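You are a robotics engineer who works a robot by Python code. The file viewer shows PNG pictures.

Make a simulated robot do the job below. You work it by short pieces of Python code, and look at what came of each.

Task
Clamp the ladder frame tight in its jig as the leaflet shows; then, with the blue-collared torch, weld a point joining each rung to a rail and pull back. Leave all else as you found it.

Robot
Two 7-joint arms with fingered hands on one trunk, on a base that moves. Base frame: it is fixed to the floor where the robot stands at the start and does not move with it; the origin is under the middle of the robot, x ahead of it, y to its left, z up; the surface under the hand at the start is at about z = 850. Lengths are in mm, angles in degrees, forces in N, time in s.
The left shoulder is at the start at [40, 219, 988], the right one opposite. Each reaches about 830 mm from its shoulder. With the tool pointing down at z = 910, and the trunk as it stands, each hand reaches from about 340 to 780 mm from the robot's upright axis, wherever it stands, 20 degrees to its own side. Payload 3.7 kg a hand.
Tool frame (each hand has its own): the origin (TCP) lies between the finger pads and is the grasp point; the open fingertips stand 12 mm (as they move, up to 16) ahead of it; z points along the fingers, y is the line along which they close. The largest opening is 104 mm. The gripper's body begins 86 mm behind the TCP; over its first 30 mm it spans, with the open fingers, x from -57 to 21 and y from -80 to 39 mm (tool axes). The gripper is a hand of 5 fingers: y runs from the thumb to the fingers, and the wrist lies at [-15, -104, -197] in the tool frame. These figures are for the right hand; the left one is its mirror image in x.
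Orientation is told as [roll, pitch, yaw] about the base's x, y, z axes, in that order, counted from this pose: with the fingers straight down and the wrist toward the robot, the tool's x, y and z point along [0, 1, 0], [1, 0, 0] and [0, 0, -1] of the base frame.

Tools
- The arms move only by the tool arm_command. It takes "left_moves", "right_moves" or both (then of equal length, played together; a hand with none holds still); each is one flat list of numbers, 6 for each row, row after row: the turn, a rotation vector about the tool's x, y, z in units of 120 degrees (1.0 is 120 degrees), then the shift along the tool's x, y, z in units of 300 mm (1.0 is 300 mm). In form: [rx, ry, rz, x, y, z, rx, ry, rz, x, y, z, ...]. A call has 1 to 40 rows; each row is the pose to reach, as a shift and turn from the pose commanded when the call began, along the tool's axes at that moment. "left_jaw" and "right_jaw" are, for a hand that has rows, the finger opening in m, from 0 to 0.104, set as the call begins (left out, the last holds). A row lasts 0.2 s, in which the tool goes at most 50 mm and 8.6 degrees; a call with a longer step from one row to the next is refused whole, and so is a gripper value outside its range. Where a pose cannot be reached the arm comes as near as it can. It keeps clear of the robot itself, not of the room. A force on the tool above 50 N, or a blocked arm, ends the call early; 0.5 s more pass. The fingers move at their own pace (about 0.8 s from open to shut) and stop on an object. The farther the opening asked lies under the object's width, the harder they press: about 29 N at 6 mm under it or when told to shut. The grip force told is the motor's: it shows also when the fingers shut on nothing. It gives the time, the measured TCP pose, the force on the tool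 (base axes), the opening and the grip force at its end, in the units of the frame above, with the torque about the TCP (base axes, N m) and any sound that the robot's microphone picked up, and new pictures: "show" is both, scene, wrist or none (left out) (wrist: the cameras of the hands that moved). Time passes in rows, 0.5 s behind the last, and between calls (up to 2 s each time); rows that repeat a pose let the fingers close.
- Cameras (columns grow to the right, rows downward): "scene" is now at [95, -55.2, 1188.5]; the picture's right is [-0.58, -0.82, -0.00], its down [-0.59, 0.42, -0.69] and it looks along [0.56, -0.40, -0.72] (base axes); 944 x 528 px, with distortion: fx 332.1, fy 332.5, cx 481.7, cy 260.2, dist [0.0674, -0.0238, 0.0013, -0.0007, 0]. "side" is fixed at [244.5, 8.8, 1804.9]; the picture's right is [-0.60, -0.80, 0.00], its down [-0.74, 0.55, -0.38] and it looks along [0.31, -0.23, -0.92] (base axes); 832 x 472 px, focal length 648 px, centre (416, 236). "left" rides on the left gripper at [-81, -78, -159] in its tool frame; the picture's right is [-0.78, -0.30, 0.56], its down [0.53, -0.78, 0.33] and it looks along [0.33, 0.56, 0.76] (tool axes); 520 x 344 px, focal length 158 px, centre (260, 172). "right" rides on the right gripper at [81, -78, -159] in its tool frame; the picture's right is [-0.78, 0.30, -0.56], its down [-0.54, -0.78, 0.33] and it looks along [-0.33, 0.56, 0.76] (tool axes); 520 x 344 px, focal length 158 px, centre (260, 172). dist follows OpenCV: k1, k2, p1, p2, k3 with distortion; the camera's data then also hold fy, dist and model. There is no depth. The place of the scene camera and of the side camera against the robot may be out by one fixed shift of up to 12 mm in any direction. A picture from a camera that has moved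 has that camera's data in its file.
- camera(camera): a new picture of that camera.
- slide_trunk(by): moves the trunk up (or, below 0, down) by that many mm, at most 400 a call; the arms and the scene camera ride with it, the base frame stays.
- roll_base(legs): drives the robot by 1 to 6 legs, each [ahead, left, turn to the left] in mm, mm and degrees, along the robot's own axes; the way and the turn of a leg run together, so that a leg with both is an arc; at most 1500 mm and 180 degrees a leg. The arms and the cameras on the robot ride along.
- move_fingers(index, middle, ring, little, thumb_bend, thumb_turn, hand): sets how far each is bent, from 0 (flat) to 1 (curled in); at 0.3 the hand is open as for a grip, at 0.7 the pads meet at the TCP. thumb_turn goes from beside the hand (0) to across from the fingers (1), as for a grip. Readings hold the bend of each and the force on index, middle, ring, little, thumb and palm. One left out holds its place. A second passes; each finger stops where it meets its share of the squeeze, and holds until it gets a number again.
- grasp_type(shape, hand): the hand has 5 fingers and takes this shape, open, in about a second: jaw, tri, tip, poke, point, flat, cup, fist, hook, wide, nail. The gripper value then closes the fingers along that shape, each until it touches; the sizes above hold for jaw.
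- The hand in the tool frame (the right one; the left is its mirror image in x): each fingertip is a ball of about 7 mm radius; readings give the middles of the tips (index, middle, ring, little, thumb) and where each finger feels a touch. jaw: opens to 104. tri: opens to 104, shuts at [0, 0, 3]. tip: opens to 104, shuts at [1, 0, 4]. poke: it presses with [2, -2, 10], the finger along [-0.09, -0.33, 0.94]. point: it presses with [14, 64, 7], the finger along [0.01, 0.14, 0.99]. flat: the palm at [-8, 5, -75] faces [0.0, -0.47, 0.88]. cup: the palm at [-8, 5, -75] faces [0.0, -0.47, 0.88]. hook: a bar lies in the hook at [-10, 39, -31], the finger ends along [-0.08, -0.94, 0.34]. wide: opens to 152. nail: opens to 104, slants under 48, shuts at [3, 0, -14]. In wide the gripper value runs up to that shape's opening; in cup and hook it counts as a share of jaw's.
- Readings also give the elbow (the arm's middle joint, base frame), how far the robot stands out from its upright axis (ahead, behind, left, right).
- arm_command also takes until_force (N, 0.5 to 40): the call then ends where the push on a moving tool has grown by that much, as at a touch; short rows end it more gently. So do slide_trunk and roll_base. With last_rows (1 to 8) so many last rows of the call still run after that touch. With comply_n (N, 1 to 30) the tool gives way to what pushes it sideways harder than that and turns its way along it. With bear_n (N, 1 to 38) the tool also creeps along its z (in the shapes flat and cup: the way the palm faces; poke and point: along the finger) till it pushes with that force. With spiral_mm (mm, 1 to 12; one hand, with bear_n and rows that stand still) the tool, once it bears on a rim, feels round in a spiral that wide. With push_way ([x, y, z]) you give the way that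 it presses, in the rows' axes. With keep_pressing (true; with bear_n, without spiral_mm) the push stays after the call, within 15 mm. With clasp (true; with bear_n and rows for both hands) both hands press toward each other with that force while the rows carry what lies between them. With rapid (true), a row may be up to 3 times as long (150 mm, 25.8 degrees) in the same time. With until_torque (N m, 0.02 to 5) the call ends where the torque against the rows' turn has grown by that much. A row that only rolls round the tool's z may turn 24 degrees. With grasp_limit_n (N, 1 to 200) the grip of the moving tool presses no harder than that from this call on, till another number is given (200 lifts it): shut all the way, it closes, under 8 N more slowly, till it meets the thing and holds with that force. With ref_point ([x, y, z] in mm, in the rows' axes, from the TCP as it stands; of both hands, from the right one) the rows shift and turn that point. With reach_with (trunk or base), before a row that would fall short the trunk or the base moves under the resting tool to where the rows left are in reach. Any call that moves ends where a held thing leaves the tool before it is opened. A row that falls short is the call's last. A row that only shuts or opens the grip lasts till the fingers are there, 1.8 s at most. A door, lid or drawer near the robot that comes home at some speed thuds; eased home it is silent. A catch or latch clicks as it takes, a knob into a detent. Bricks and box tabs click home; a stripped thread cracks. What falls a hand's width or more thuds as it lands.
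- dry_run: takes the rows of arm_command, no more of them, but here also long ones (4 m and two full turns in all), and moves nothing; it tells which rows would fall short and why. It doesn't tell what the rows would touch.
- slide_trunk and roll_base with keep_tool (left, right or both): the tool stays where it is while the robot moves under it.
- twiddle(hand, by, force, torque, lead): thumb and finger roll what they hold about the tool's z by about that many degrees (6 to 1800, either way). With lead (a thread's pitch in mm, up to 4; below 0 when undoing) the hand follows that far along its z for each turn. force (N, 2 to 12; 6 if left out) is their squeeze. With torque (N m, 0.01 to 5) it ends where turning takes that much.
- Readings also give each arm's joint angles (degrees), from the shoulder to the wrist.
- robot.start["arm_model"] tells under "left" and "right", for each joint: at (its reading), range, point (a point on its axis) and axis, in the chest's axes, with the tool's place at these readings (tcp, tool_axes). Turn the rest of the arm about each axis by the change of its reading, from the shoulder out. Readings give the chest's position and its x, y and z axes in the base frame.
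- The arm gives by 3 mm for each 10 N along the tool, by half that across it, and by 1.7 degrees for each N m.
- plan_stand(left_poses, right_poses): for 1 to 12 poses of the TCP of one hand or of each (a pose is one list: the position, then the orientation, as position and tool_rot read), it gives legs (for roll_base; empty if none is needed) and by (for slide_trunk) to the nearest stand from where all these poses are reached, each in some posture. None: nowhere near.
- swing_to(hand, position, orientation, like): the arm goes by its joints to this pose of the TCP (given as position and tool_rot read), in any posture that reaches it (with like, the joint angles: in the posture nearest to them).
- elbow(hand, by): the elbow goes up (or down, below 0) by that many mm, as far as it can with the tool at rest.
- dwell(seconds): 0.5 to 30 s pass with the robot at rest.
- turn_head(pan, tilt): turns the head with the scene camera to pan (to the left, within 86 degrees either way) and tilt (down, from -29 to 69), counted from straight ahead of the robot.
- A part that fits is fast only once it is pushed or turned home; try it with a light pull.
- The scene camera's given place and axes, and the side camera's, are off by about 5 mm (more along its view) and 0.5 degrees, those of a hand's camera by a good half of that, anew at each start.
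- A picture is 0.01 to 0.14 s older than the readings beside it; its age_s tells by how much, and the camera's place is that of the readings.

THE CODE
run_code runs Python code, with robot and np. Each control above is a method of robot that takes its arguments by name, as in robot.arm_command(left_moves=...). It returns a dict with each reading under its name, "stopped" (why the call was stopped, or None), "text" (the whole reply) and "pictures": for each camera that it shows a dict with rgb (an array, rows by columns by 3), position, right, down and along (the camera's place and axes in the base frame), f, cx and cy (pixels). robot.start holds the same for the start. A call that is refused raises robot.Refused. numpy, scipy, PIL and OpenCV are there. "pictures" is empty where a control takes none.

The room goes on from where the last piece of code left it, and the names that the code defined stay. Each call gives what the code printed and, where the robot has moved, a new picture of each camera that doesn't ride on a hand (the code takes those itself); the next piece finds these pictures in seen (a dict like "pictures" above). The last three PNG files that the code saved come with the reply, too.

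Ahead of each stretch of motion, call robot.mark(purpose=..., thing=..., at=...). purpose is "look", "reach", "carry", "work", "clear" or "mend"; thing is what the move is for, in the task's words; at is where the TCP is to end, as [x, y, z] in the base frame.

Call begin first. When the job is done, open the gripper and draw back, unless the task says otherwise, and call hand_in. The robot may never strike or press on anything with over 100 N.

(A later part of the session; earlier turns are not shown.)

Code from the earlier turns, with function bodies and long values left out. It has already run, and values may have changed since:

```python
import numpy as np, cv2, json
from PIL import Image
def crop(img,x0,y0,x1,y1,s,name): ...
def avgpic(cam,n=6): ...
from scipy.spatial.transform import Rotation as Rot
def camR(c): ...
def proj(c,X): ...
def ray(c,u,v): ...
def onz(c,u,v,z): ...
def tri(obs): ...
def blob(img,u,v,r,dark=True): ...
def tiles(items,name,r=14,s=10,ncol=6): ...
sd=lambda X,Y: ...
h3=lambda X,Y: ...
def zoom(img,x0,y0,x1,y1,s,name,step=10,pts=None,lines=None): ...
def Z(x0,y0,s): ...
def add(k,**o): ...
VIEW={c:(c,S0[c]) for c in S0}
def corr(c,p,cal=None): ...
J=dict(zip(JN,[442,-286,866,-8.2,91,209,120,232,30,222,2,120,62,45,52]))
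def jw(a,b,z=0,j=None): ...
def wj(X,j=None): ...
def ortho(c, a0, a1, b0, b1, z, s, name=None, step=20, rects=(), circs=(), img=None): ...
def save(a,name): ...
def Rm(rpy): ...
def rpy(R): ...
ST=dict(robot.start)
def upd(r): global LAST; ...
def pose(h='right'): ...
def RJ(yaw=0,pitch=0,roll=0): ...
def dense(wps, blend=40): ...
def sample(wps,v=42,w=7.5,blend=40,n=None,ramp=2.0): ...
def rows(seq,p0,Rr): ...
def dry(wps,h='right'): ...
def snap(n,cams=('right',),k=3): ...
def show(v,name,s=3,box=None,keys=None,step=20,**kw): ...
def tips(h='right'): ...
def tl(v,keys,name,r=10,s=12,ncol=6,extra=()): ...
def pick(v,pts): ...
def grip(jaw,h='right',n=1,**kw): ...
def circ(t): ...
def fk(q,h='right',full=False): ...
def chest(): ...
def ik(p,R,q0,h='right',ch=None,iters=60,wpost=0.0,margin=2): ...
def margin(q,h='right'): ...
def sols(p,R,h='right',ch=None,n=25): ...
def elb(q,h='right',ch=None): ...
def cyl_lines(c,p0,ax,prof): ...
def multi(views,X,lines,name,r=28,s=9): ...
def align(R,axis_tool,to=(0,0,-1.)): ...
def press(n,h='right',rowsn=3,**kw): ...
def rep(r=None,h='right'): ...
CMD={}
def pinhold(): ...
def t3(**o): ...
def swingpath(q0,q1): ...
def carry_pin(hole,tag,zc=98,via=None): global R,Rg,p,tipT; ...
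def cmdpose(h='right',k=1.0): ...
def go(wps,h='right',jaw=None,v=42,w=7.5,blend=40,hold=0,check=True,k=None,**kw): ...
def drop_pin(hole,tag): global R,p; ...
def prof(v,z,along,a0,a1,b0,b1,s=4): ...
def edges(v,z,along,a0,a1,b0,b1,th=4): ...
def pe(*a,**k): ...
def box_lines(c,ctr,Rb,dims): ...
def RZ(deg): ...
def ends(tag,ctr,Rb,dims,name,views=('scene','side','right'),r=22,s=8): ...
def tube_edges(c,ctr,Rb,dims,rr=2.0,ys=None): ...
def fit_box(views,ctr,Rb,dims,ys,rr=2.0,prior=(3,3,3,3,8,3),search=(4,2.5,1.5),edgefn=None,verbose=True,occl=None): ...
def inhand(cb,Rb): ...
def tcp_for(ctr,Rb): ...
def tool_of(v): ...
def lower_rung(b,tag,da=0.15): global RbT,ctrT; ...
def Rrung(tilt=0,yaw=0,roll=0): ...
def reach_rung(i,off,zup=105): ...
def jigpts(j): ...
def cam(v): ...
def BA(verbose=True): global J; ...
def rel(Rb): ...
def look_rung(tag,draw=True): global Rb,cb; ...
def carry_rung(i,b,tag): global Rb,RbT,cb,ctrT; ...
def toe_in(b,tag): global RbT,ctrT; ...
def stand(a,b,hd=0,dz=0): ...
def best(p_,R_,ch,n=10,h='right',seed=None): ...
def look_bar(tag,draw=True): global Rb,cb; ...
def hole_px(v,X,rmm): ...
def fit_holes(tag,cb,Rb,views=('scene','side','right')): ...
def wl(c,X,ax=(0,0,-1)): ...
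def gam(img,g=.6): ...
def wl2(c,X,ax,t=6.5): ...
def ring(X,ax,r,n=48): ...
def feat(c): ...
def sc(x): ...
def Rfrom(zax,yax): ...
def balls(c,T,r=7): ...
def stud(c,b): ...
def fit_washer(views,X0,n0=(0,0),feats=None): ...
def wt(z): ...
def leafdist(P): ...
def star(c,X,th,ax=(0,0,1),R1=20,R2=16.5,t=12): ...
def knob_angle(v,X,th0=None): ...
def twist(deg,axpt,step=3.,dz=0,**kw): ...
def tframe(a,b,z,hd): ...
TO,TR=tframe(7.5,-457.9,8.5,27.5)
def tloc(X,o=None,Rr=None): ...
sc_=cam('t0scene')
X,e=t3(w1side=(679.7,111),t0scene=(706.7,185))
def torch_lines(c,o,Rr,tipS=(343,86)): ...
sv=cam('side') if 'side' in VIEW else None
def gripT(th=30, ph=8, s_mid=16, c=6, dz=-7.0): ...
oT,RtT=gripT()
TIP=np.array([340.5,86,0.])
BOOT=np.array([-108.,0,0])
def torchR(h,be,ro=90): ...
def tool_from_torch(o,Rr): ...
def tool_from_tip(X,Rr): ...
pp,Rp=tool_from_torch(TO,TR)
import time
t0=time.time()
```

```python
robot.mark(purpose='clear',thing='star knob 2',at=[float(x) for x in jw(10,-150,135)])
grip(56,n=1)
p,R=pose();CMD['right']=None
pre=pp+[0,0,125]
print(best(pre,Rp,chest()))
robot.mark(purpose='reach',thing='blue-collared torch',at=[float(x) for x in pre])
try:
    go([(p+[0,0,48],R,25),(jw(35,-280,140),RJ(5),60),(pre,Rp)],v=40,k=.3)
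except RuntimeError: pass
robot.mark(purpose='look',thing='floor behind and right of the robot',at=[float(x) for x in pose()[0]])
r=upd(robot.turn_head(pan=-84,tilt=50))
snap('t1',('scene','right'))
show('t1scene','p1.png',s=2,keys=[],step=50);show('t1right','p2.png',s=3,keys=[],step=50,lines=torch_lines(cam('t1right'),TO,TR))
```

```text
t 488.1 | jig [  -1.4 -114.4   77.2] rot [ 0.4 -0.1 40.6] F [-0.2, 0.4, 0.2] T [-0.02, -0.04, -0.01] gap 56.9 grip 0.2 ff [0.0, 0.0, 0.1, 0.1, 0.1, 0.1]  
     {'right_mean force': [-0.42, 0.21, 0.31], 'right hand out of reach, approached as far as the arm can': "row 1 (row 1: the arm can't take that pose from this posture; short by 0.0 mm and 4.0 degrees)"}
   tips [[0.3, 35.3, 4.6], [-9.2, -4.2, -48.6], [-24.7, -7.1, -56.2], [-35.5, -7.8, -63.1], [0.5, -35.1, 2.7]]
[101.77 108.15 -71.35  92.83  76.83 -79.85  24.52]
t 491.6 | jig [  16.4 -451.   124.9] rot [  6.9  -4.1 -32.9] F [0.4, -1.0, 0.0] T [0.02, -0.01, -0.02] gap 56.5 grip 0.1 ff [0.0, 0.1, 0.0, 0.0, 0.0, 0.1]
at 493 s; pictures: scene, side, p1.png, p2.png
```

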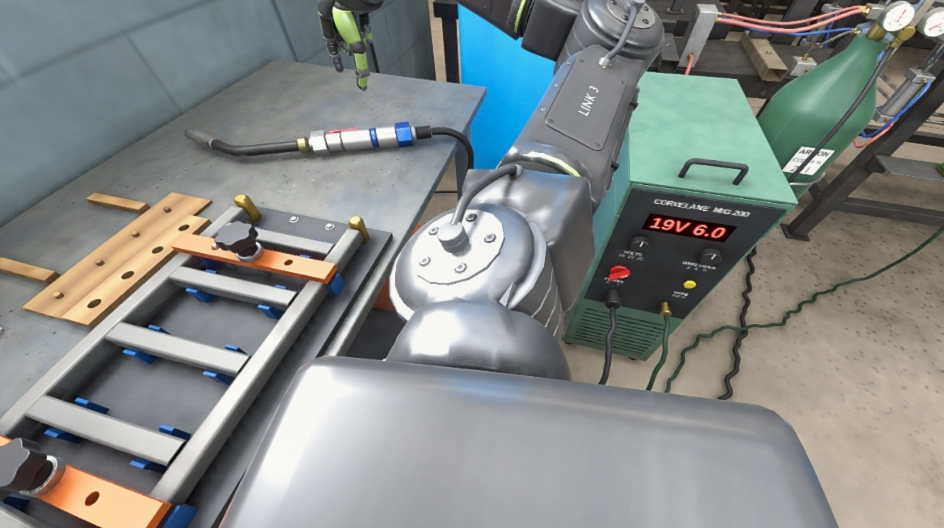

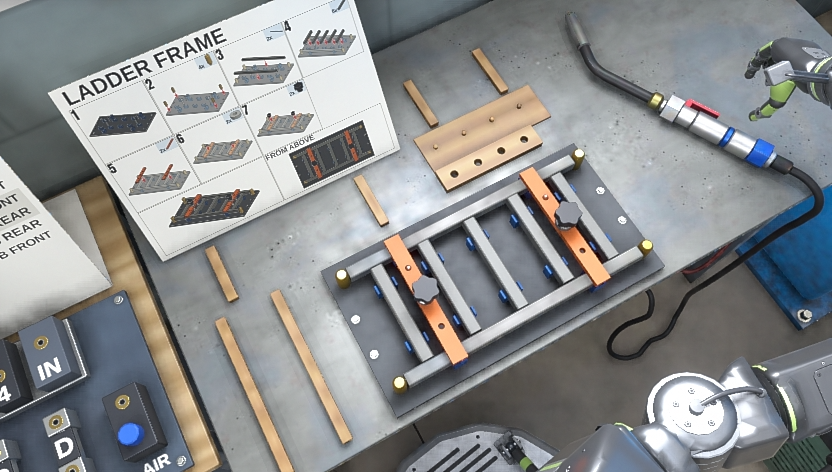

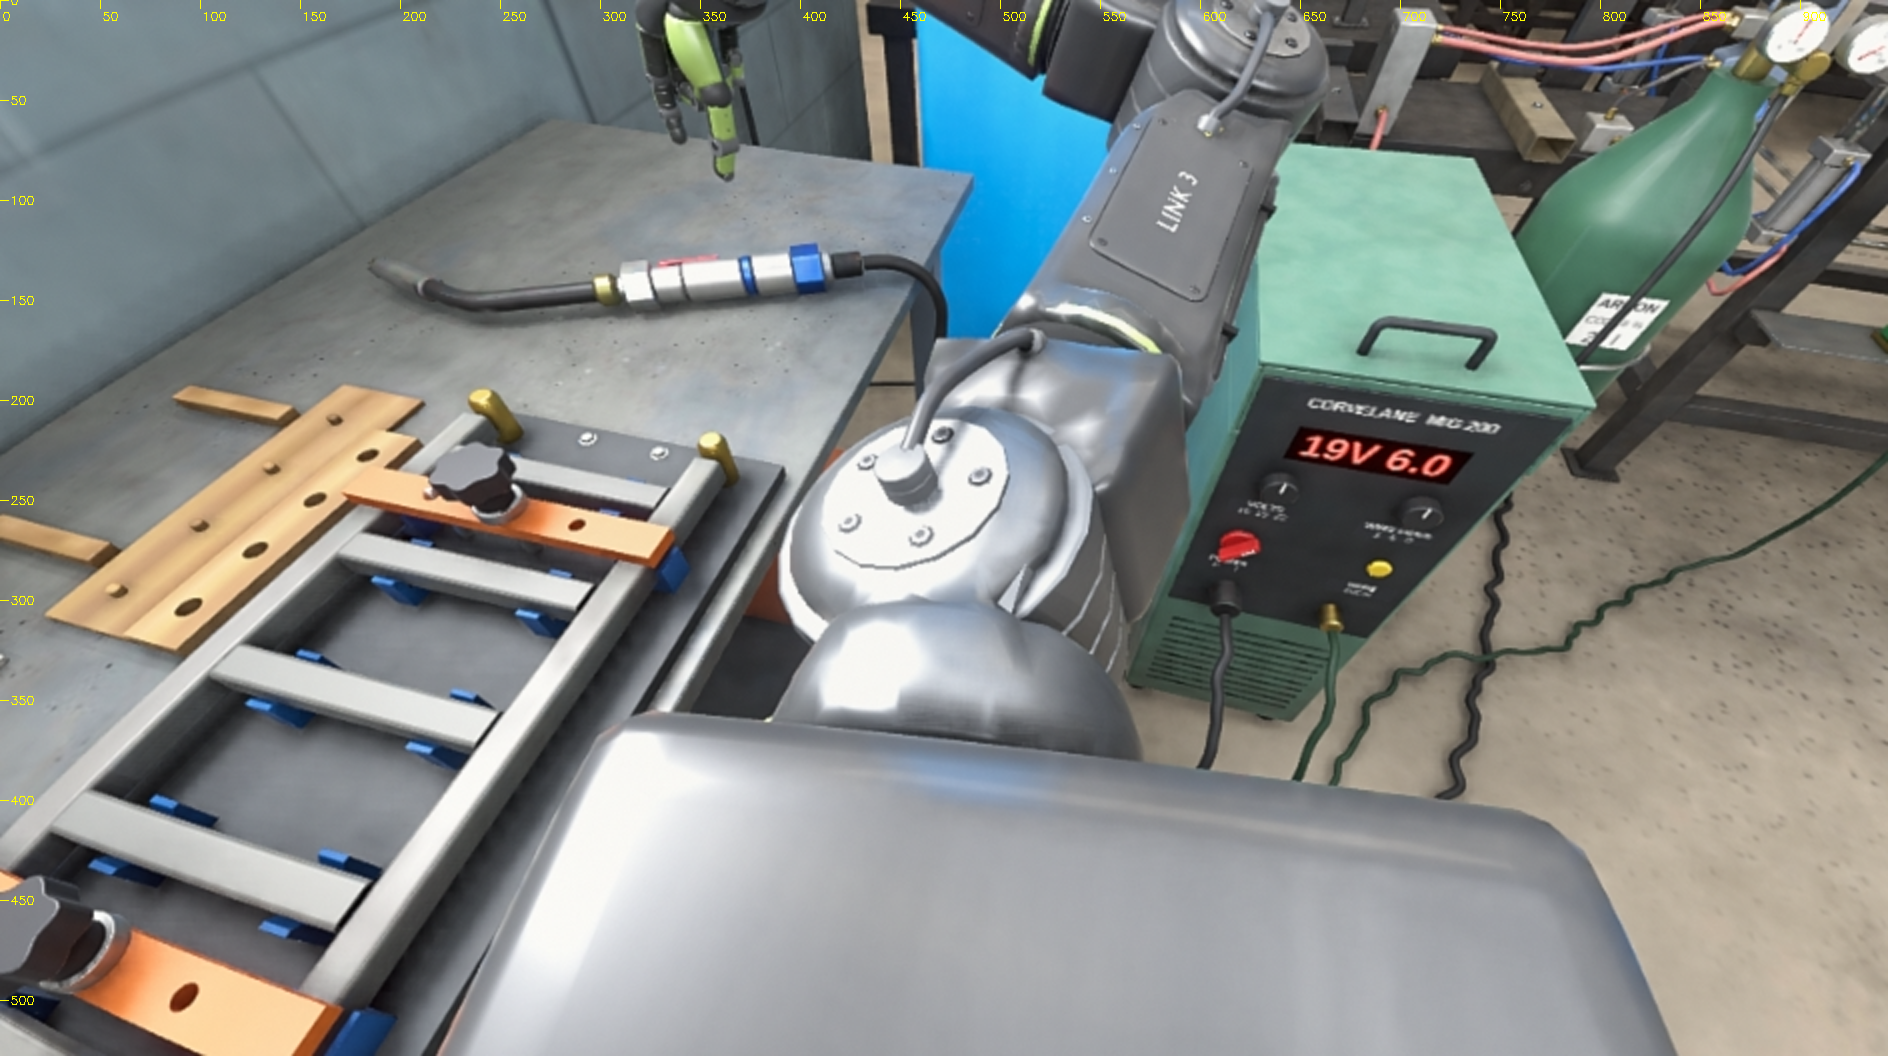

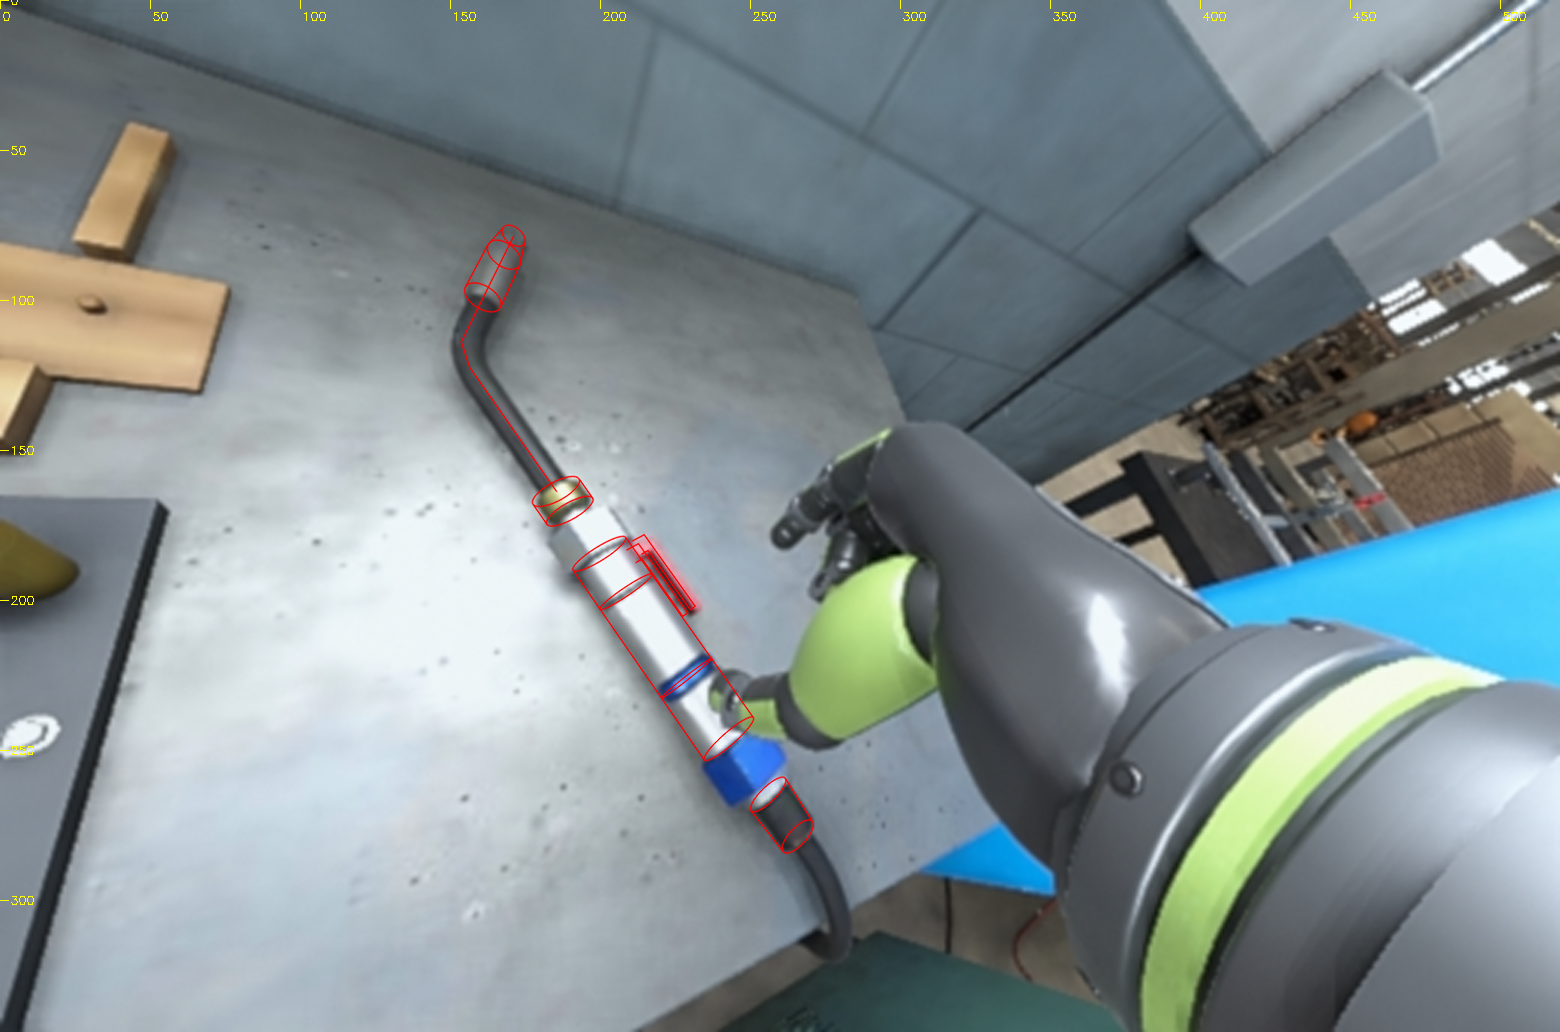

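```python
c=cam('t1scene')
for nm,uv in[('foot L',(567,345)),('foot R',(648,360)),('black1',(603,383)),('green1',(648,389)),('green2',(668,391)),('green2b',(700,335)),('black2',(725,398)),('black2b',(745,300)),('green far',(940,228))]:
    print(nm,wj(onz(c,*uv,0)).round()[:2])
for z in(600,700,750,800,850): print(z,[wj(onz(c,*uv,z)).round()[:2] for uv in((632,184),(796,205),(737,79))])
print(wj(c['position']))
print([k for k in VIEW if 'left' in k][:10])
snap('t1',('left',));show('t1left','p1.png',s=3,keys=[],step=50)
Image.fromarray(zoom(c['rgb'],540,170,800,410,6,None)).save('p2.png')
```

```text
foot L [-531. -571.]
foot R [-830. -590.]
black1 [-669. -457.]
green1 [-823. -478.]
green2 [-890. -489.]
green2b [-1032.  -752.]
black2 [-1076.  -517.]
black2b [-1237.  -976.]
green far [-2268. -1689.]
600 [array([-581., -823.]), array([-1003.,  -831.]), array([-1013., -1651.])]
700 [array([-544., -679.]), array([-899., -686.]), array([ -907., -1376.])]
750 [array([-526., -607.]), array([-847., -614.]), array([ -855., -1238.])]
800 [array([-507., -536.]), array([-795., -541.]), array([ -802., -1100.])]
850 [array([-489., -464.]), array([-743., -469.]), array([-749., -963.])]
[-349.74   77.78  364.94]
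['left']
at 493 s; pictures: p1.png, p2.png
```

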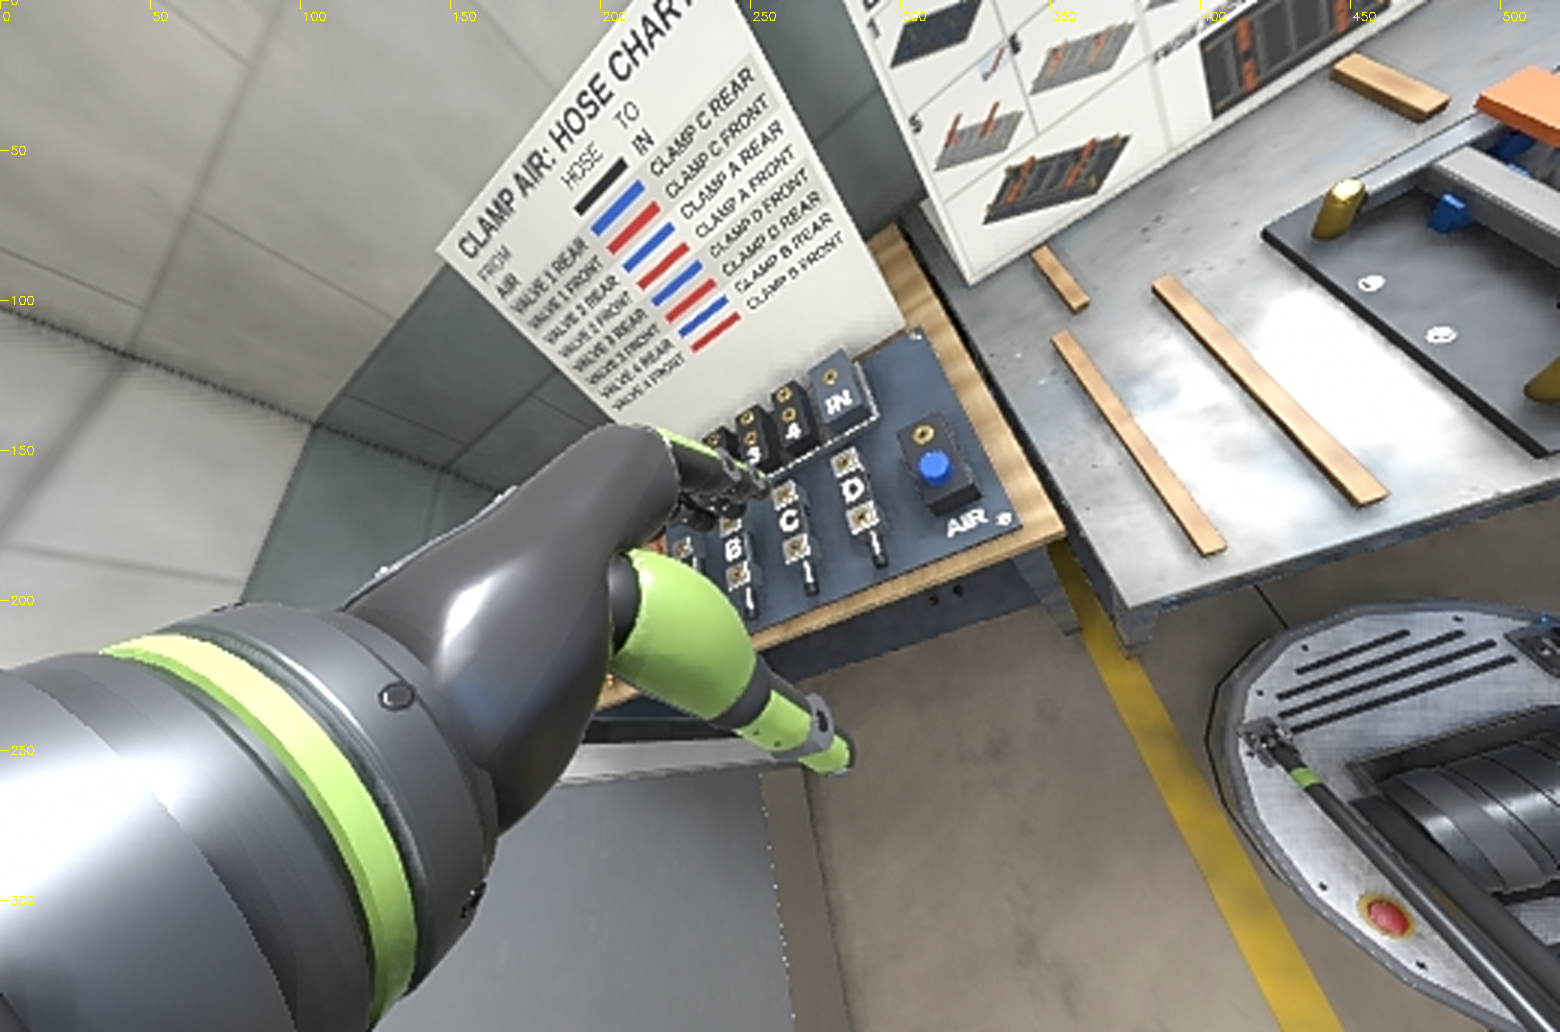

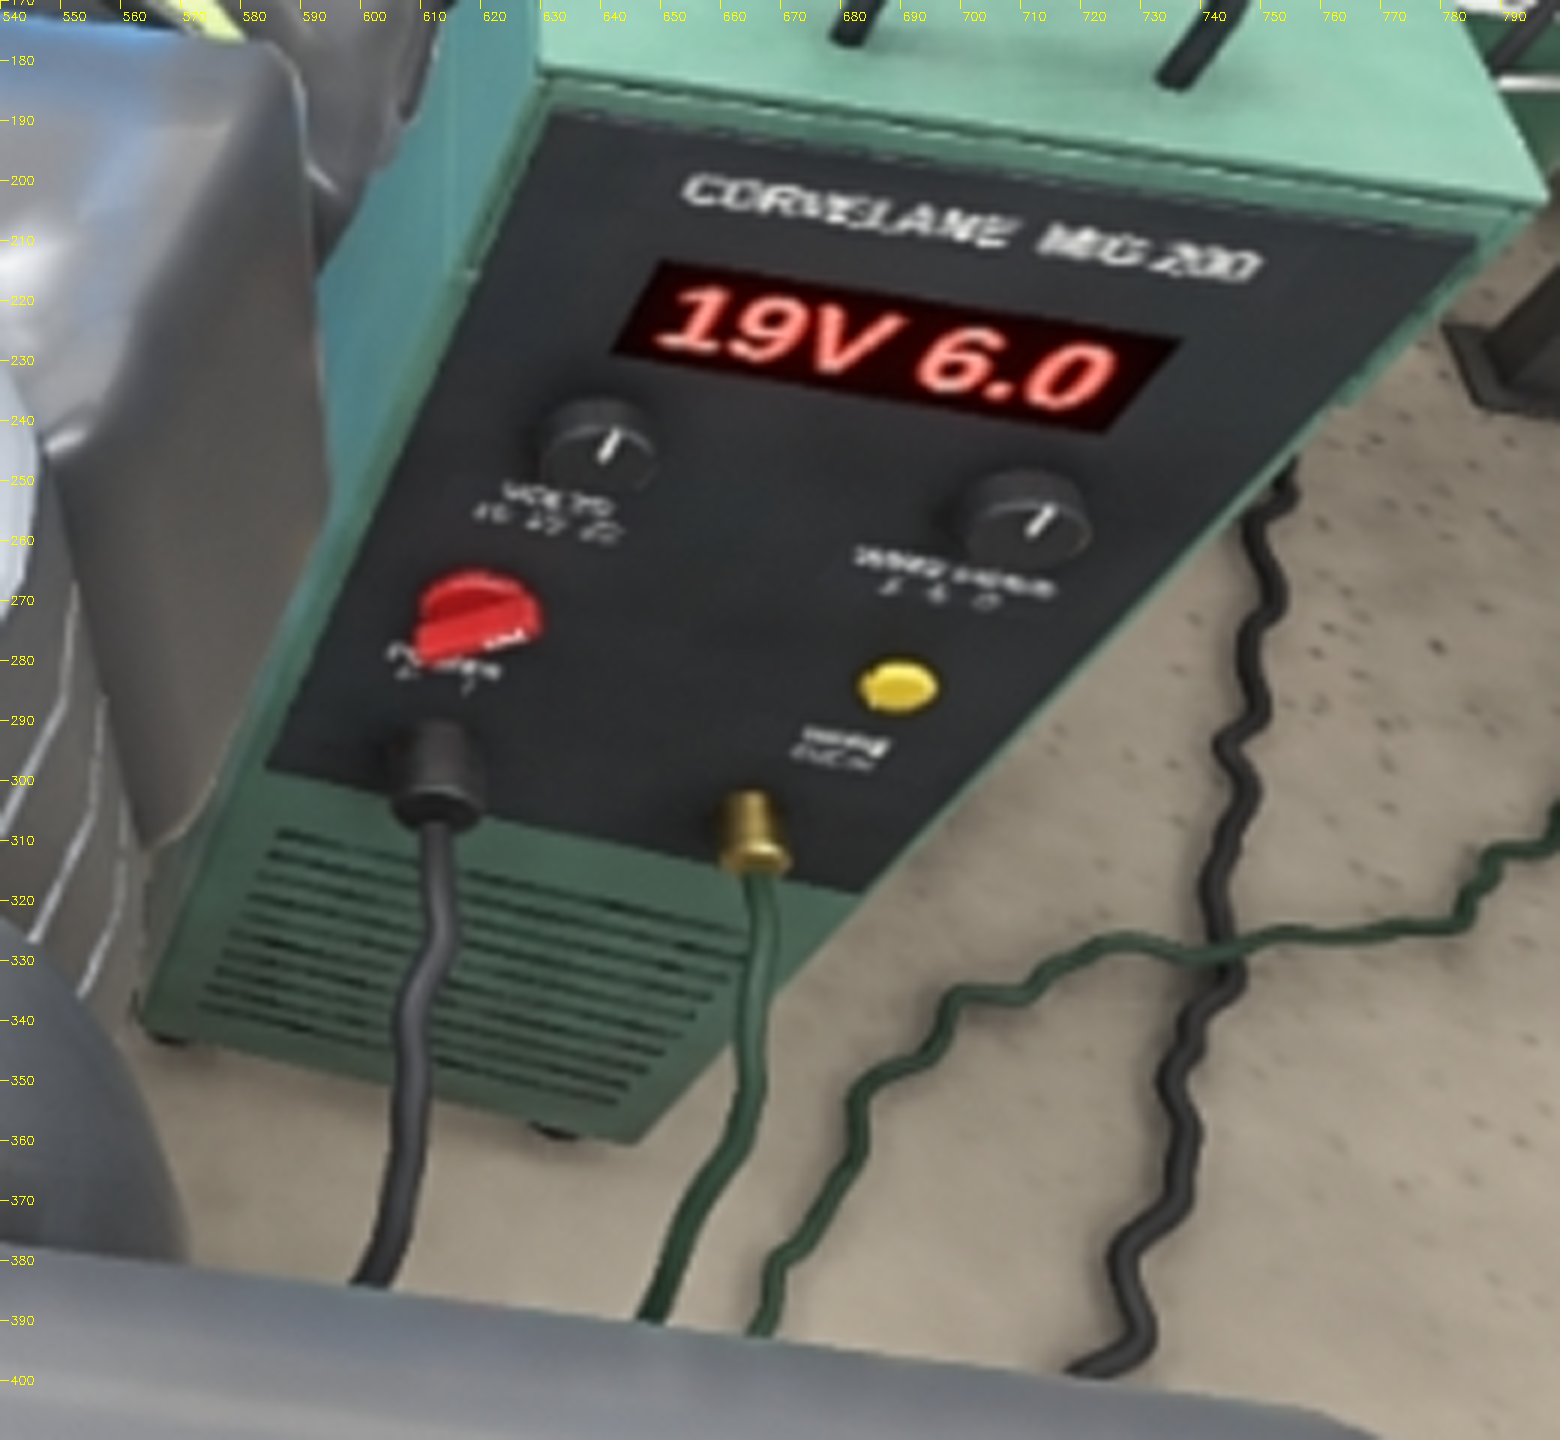

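```python
t0=time.time()
for (a,b,hd) in[(-620,20,0),(-620,20,-10),(-620,20,10),(-620,-30,0),(-660,20,0)]:
  ch=stand(a,b,hd,50)
  q=best(pp,Rp,ch,n=4);print((a,b,hd),'pick',None if q is None else (np.round(q),round(margin(q)),wj(elb(q,'right',ch)).round()))
  for bt in(-160,0,160):
    o=[]
    for h in(-5,5,15,25,35):
      for be in(22,30):
        Rr=torchR(h,be);p_,R_=tool_from_tip(jw(79.5,bt,35),Rr)
        q=best(p_,R_,ch,n=4);bo=jw(79.5,bt,35)+Rr@(BOOT-TIP)-Rr[:,0]*110
        if q is not None:o.append((round(margin(q)),h,be,int(np.linalg.norm((bo-ch[0])[:2])),np.round(q).astype(int).tolist(),wj(elb(q,'right',ch)).round().astype(int).tolist()))
    print('  ',bt,sorted(o)[-1])
print(time.time()-t0)
```

```text
(-620, 20, 0) pick (array([ 89.,  72., -86.,  77.,  61., -61.,  55.]), 54, array([-393., -465.,  174.]))
   -160 (29, 5, 22, 309, [97, 81, -63, 104, 135, -84, 131], [-441, -487, 193])
   0 (33, 15, 22, 272, [95, 64, -62, 103, 131, -79, 136], [-357, -440, 200])
   160 (36, 25, 22, 267, [94, 42, -62, 92, 126, -79, 135], [-277, -350, 204])
(-620, 20, -10) pick (array([ 92.,  55., -91.,  67.,  64., -58.,  53.]), 56, array([-395., -451.,  182.]))
   -160 (31, 5, 22, 309, [95, 65, -62, 97, 132, -84, 129], [-448, -483, 198])
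   0 (34, 15, 22, 272, [94, 48, -62, 95, 129, -81, 133], [-371, -429, 203])
   160 (33, 25, 22, 267, [95, 27, -63, 82, 125, -82, 130], [-302, -335, 208])
(-620, 20, 10) pick (array([ 86.,  89., -84.,  85.,  62., -61.,  56.]), 54, array([-392., -467.,  176.]))
   -160 (28, 5, 22, 309, [107, 96, -69, 109, 136, -87, 133], [-433, -481, 178])
   0 (30, 15, 22, 272, [97, 79, -62, 110, 134, -79, 138], [-348, -444, 195])
   160 (33, 25, 22, 267, [95, 57, -62, 101, 127, -77, 139], [-258, -360, 202])
(-620, -30, 0) pick (array([ 91.,  70., -90.,  84.,  58., -64.,  64.]), 51, array([-382., -509.,  179.]))
   -160 (32, 5, 22, 276, [97, 76, -62, 108, 132, -79, 138], [-416, -527, 196])
   0 (30, 15, 22, 249, [96, 57, -62, 105, 127, -75, 142], [-328, -465, 203])
   160 (33, 25, 22, 259, [95, 34, -63, 90, 122, -77, 139], [-259, -363, 207])
(-660, 20, 0) pick (array([ 87.,  64., -82.,  65.,  62., -60.,  50.]), 55, array([-396., -441.,  170.]))
   -160 (29, 5, 22, 338, [96, 75, -63, 95, 132, -86, 128], [-450, -474, 195])
   0 (33, 15, 22, 307, [96, 59, -64, 94, 130, -82, 131], [-376, -423, 203])
   160 (32, 25, 22, 306, [94, 37, -61, 82, 124, -83, 129], [-305, -328, 203])
2.6888086795806885
at 493 s; pictures: none, as the robot has not moved
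```

```python
robot.mark(purpose='reach',thing='blue-collared torch',at=[float(x) for x in pp])
bx,by,bh=ST['robot x, y, heading'];d_=jw(-650,20)[:2]-[bx,by];print(d_)
r=upd(robot.roll_base(legs=[[float(d_[0]),float(d_[1]),0]],keep_tool='right'));rep(r);print(ST['robot x, y, heading'],ST['right_joint angles'])
r=upd(robot.turn_head(pan=-22,tilt=33))
r=upd(robot.grasp_type(shape='jaw',hand='right'));rep(r);print(ST['right_fingertips'],ST['right_bend'])
CMD['right']=None
snap('t2',('scene','right','side'))
c=cam('t2scene')
def jig_lines(c):
    L=[]
    for a in(-90,90): L.append(proj(c,[jw(a-10,-200,32),jw(a+10,-200,32),jw(a+10,200,32),jw(a-10,200,32),jw(a-10,-200,32)]))
    for b in(-160,-80,0,80,160): L.append(proj(c,[jw(-78.5,b-10,32),jw(79.5,b-10,32),jw(79.5,b+10,32),jw(-78.5,b+10,32),jw(-78.5,b-10,32)]))
    return L
u,w=proj(c,jw(0,0,30))[0].astype(int)
Image.fromarray(zoom(gam(c['rgb'],.8),u-130,w-70,u+130,w+70,7,None,lines=jig_lines(c))).save('p1.png')
show('t2right','p2.png',s=6,box=(130,60,330,300),keys=[],step=10,lines=torch_lines(cam('t2right'),TO,TR))
```

```text
[-285.55 -105.98]
t 500.1 | jig [  21.  -452.2  124.6] rot [  6.8  -3.9 -33. ] F [-0.1, -0.4, -0.6] T [0.02, 0.03, -0.01] gap 56.5 grip 0.1 ff [0.1, 0.0, 0.0, 0.0, 0.0, 0.0]  
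[-197.5, -179.2, -0.2] [85.1, 56.3, -47.8, 59.4, 47.3, -83.0, 34.6]
t 502.7 | jig [  21.1 -452.2  124.6] rot [  6.8  -3.9 -32.8] F [-0.2, -0.5, 0.0] T [-0.02, -0.02, 0.02] gap 94.3 grip 0.0 ff [0.0, 0.0, 0.0, 0.1, 0.0, 0.0]  
[[5.1, 57.9, 3.0], [-10.9, 52.3, 4.7], [-29.0, 50.8, 1.1], [-43.4, 47.0, -13.7], [0.4, -59.6, 2.8]] [0.31, 0.35, 0.36, 0.42, 0.35, 0.97]
at 503 s; pictures: scene, side, p1.png, p2.png
```

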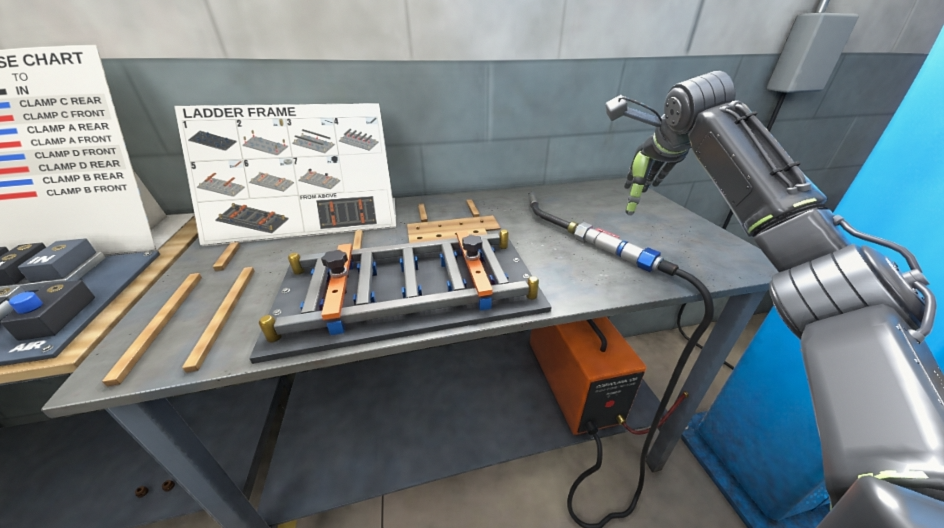

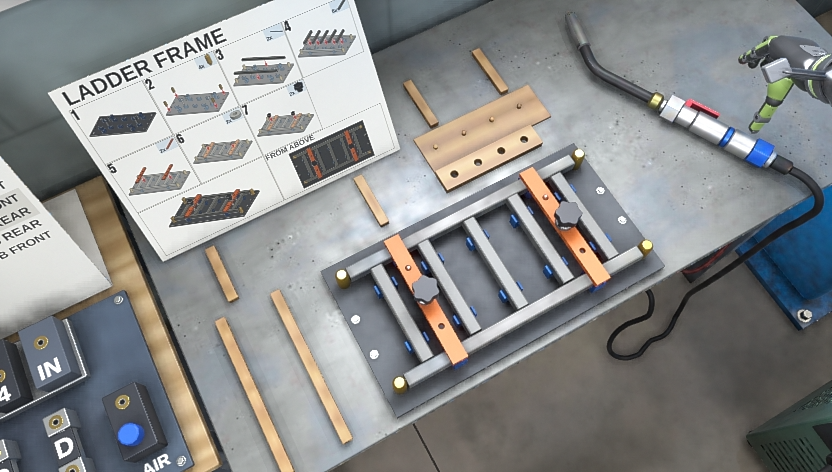

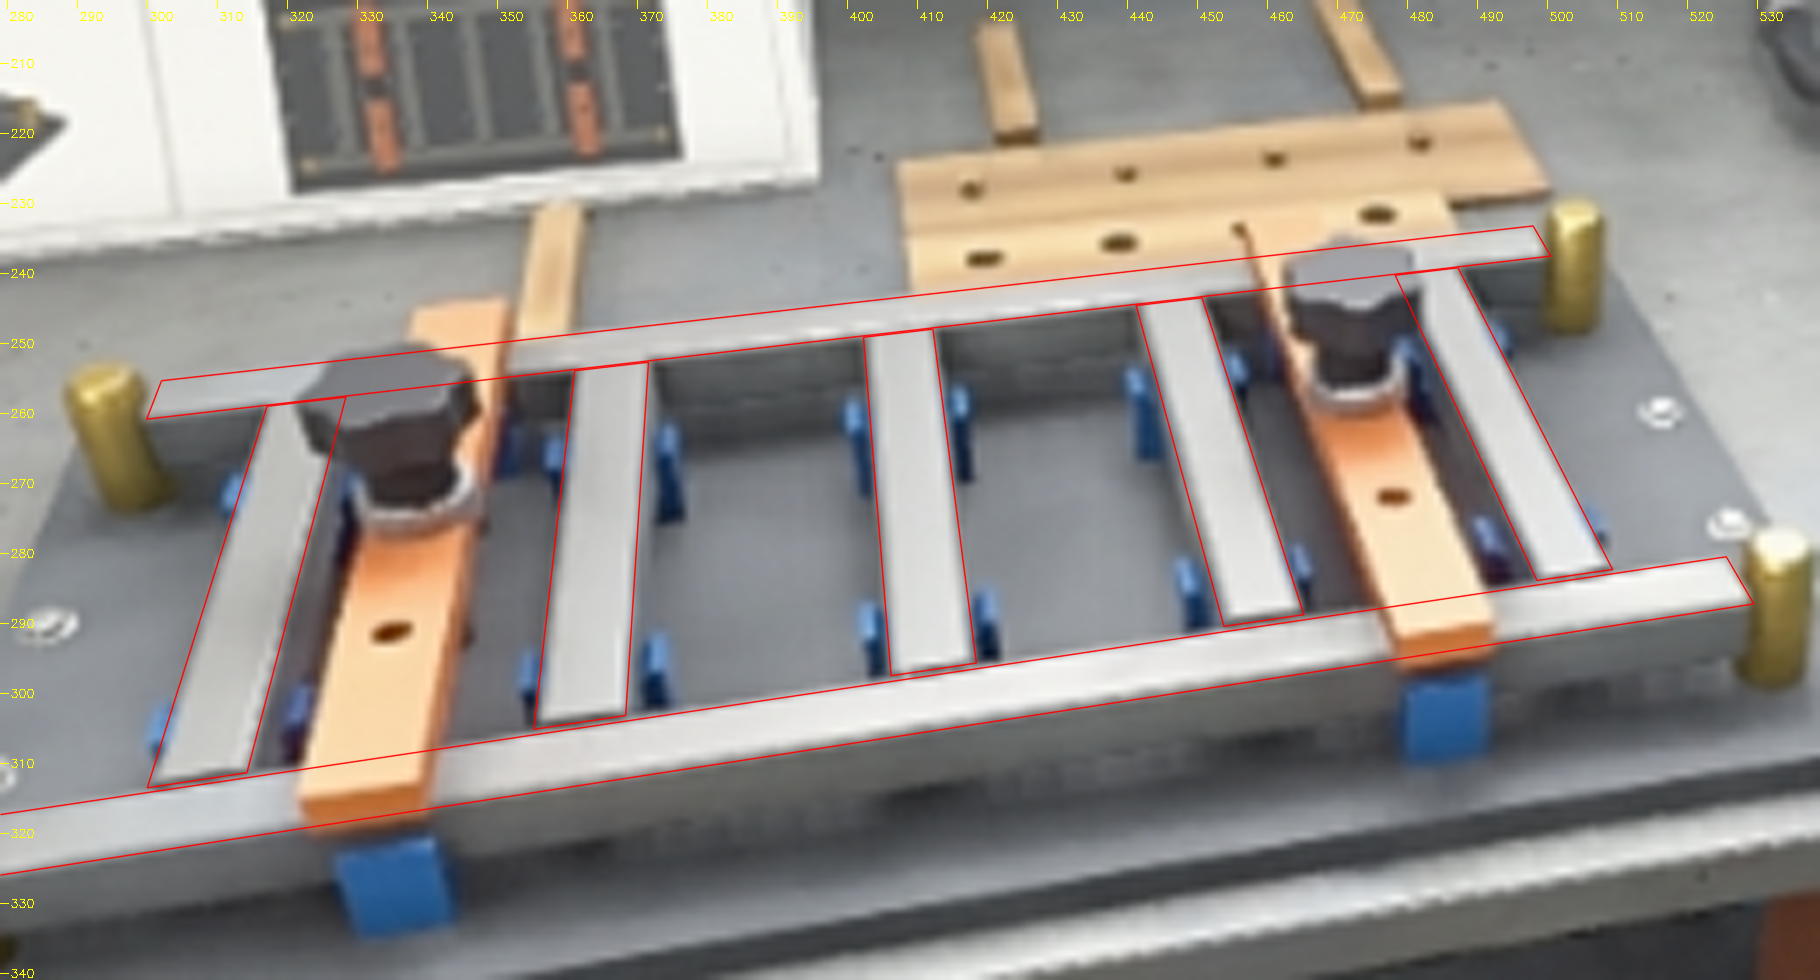

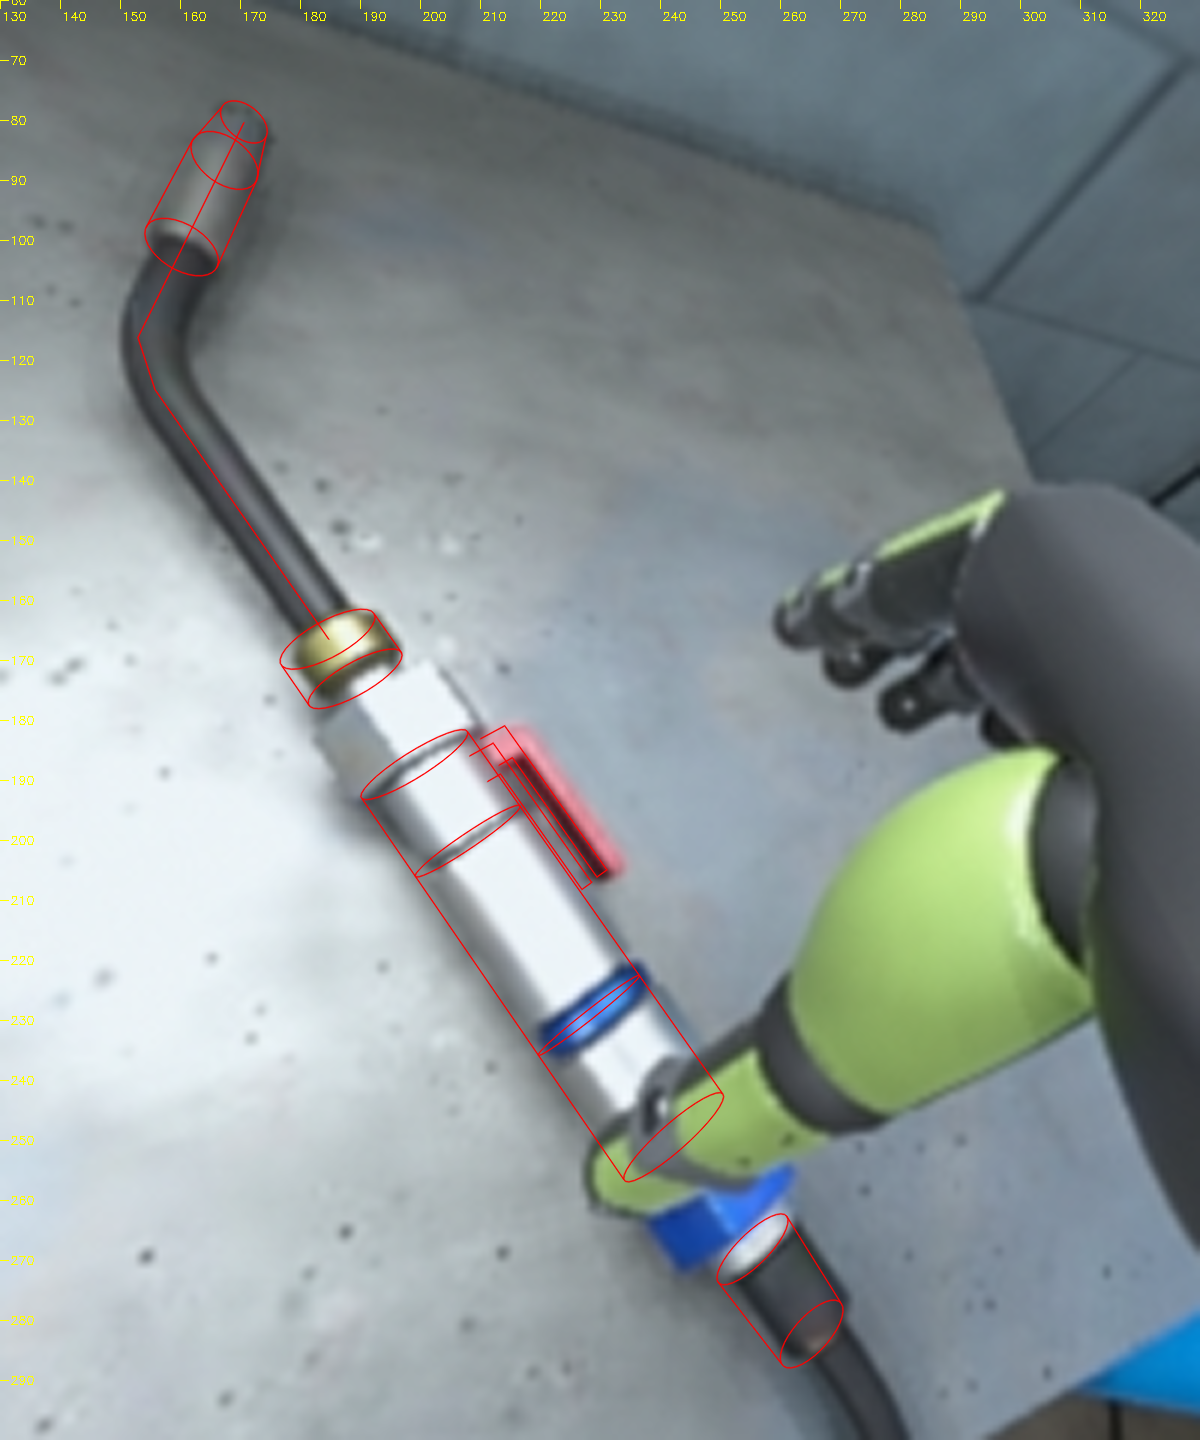

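```python
snap('t3',('scene',),k=8)
c=cam('t3scene')
Image.fromarray(zoom(gam(c['rgb'],.8),565,355,705,460,12,None)).save('p1.png')
```

```text
at 503 s; pictures: p1.png
```

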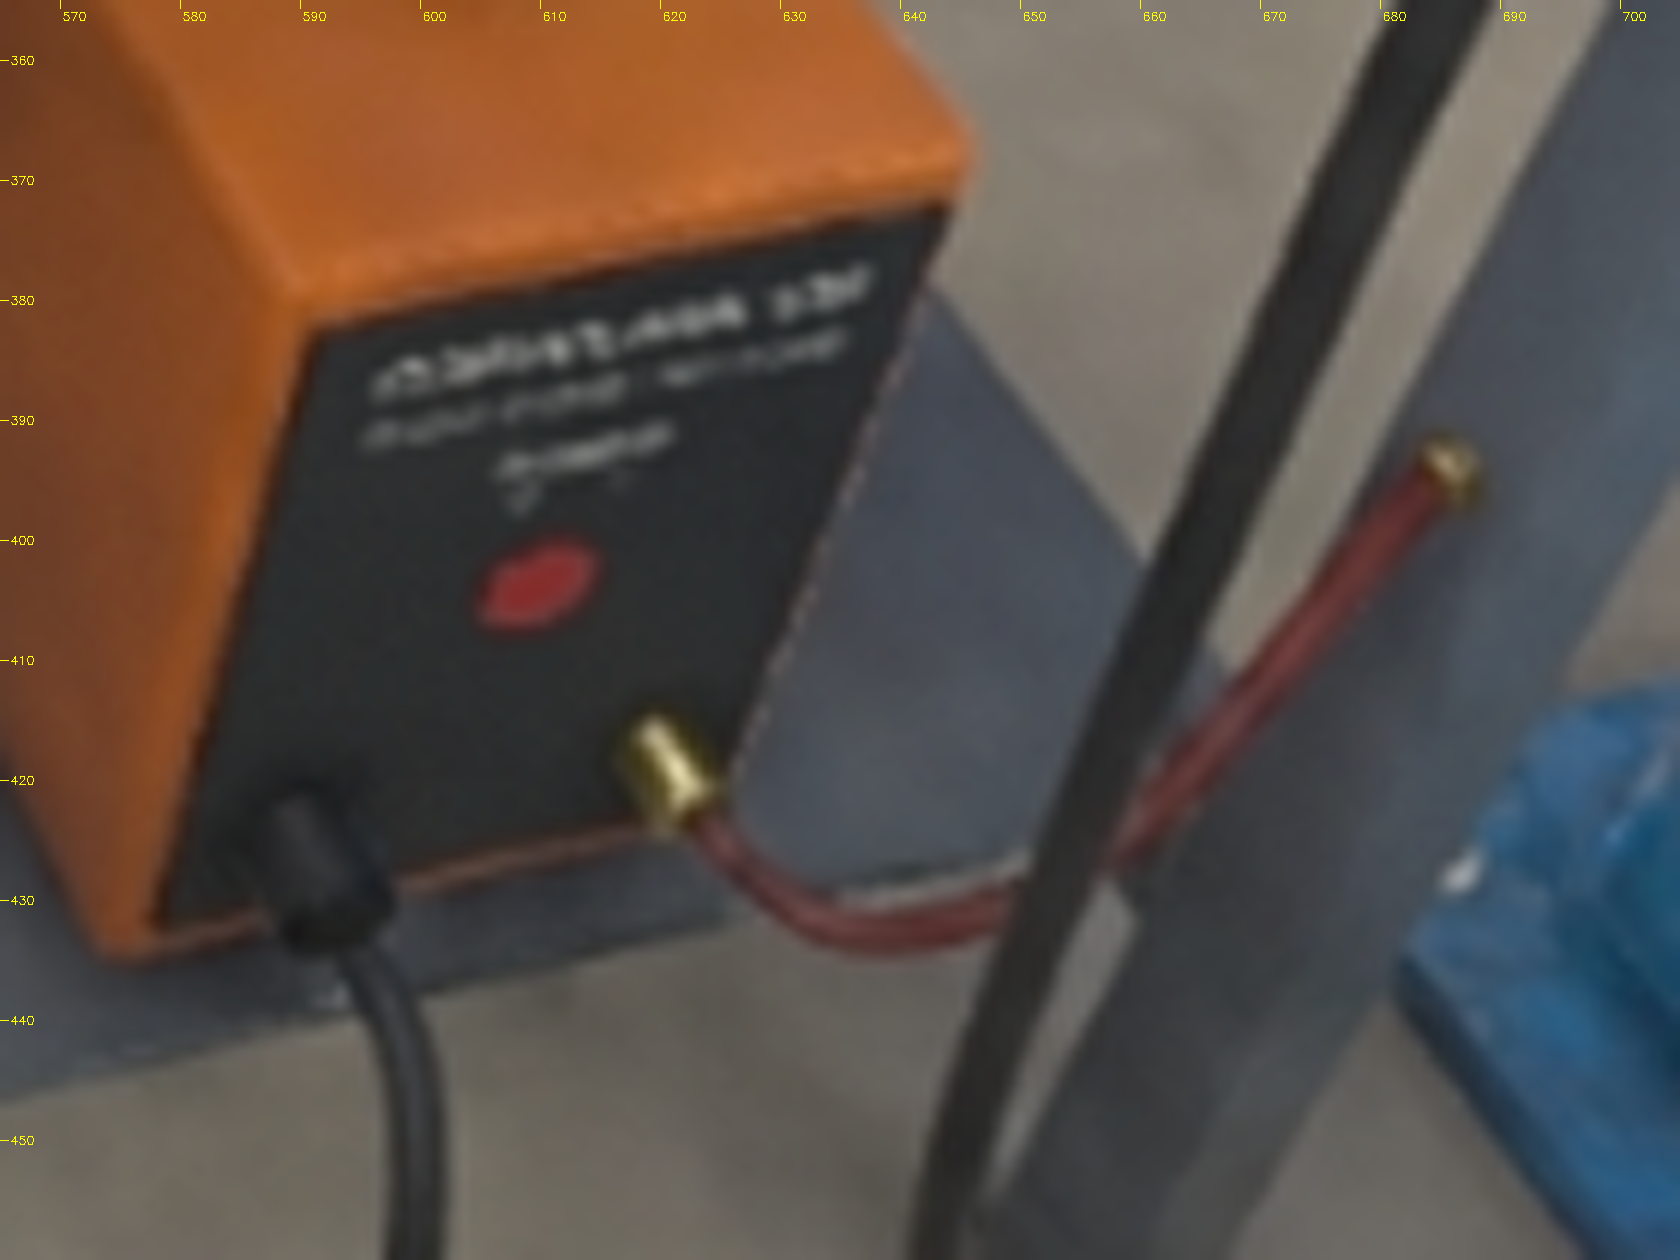

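```python
c=cam('t2right')
print('hand cam: ring',tloc(onz(c,229.5,228.3,TO[2])).round(1),'brass',tloc(onz(c,186.8,169.3,TO[2])).round(1),'lever end',tloc(onz(c,234,204.5,TO[2]+8.5)).round(1))
th,cc,dz,s_mid=28,8,-4.3,13
Rp=RJ(27.5+th-90)@Rot.from_euler('y',6,degrees=True).as_matrix()
print('little lower?',(Rp@[-43,0,0])[2])
a0=np.array([0,cc,dz]);RtT=Rp.T@TR
ym=cc+(21.5-11*np.sin(np.radians(th)))/np.cos(np.radians(th));sm=(np.array([-11,ym,4])-a0)@RtT[:,0]
oT=a0+RtT[:,0]*(sm-s_mid)
pp=TO+TR@np.array([0,.7,0])-Rp@oT;print(wj(pp),rpy(Rp))
for nm,t in zip('imrlt',ST['right_fingertips']): print(nm,(RtT.T@(np.array(t)-oT)).round(1))
```

```text
hand cam: ring [-0.3  2.5 -0. ] brass [130.7   0.1   0. ] lever end [28.6 31.4 -8.5]
little lower? -4.4947239205091
[  13.2  -447.52    4.22] [  6.     0.   -42.72]
i [41.8 41.3  6.7]
m [25.3 43.8 10.1]
r [ 8.3 51.1  8.4]
l [-7.5 55.2 -4.8]
t [-17.5 -60.2   7. ]
at 503 s; pictures: none, as the robot has not moved
```

```python
pp=TO+TR@np.array([0,2.2,0])-Rp@oT
go([(pp+[0,0,32],Rp,10),(pp+[0,0,26],Rp)],v=30,k=1)
snap('t4',('right','scene','side'))
T_=tips();print([tloc(t).round(1) for t in T_])
def tl_lines(c,o,Rr):
    P=lambda s,n,z=0:o+Rr@np.array([s,n,z],float)
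    L=cyl_lines(c,o,Rr[:,0],[(-43,17.3),(0,17.3),(60,17.3),(87,17.3)])+cyl_lines(c,o,Rr[:,0],[(122,14.5),(137,14.5)])+cyl_lines(c,o,Rr[:,0],[(-80,12.5),(-108,11)])
    for zz in(-8.5,8.5): L.append(proj(c,[P(84,18,zz),P(84,30,zz),P(28,30,zz),P(28,25,zz),P(75,25,zz),P(75,18,zz)]))
    L.append(proj(c,[P(137,0),P(232,0),P(248,4),P(262,13),P(*TIP)]))
    L+=cyl_lines(c,P(*TIP),-Rr@NZ,[(0,8),(25,11),(75,11)])
    return L
NZ=np.array([55.,51,0]);NZ/=np.linalg.norm(NZ)
multi(['t4right','t4scene','t4side'],TO+TR@[15,0,0],lambda c:tl_lines(c,TO,TR)+balls(c,T_),'a.png',r=60,s=5)
```

```text
t 505.1 | jig [  13.9 -448.9   29.4] rot [  6.3  -0.2 -34.6] F [0.0, -0.2, 0.7] T [0.02, 0.0, -0.02] gap 102.8 grip 0.1 ff [0.1, 0.0, 0.0, 0.0, 0.0, 0.0]  
[array([ 41.7,  43.6, -18.7]), array([ 28.2,  52.7, -16.1]), array([ 14.1,  59.9, -18.6]), array([ -3.3,  62.8, -33.6]), array([-17.5, -58. , -17.9])]
at 505 s; pictures: scene, side, a.png
```

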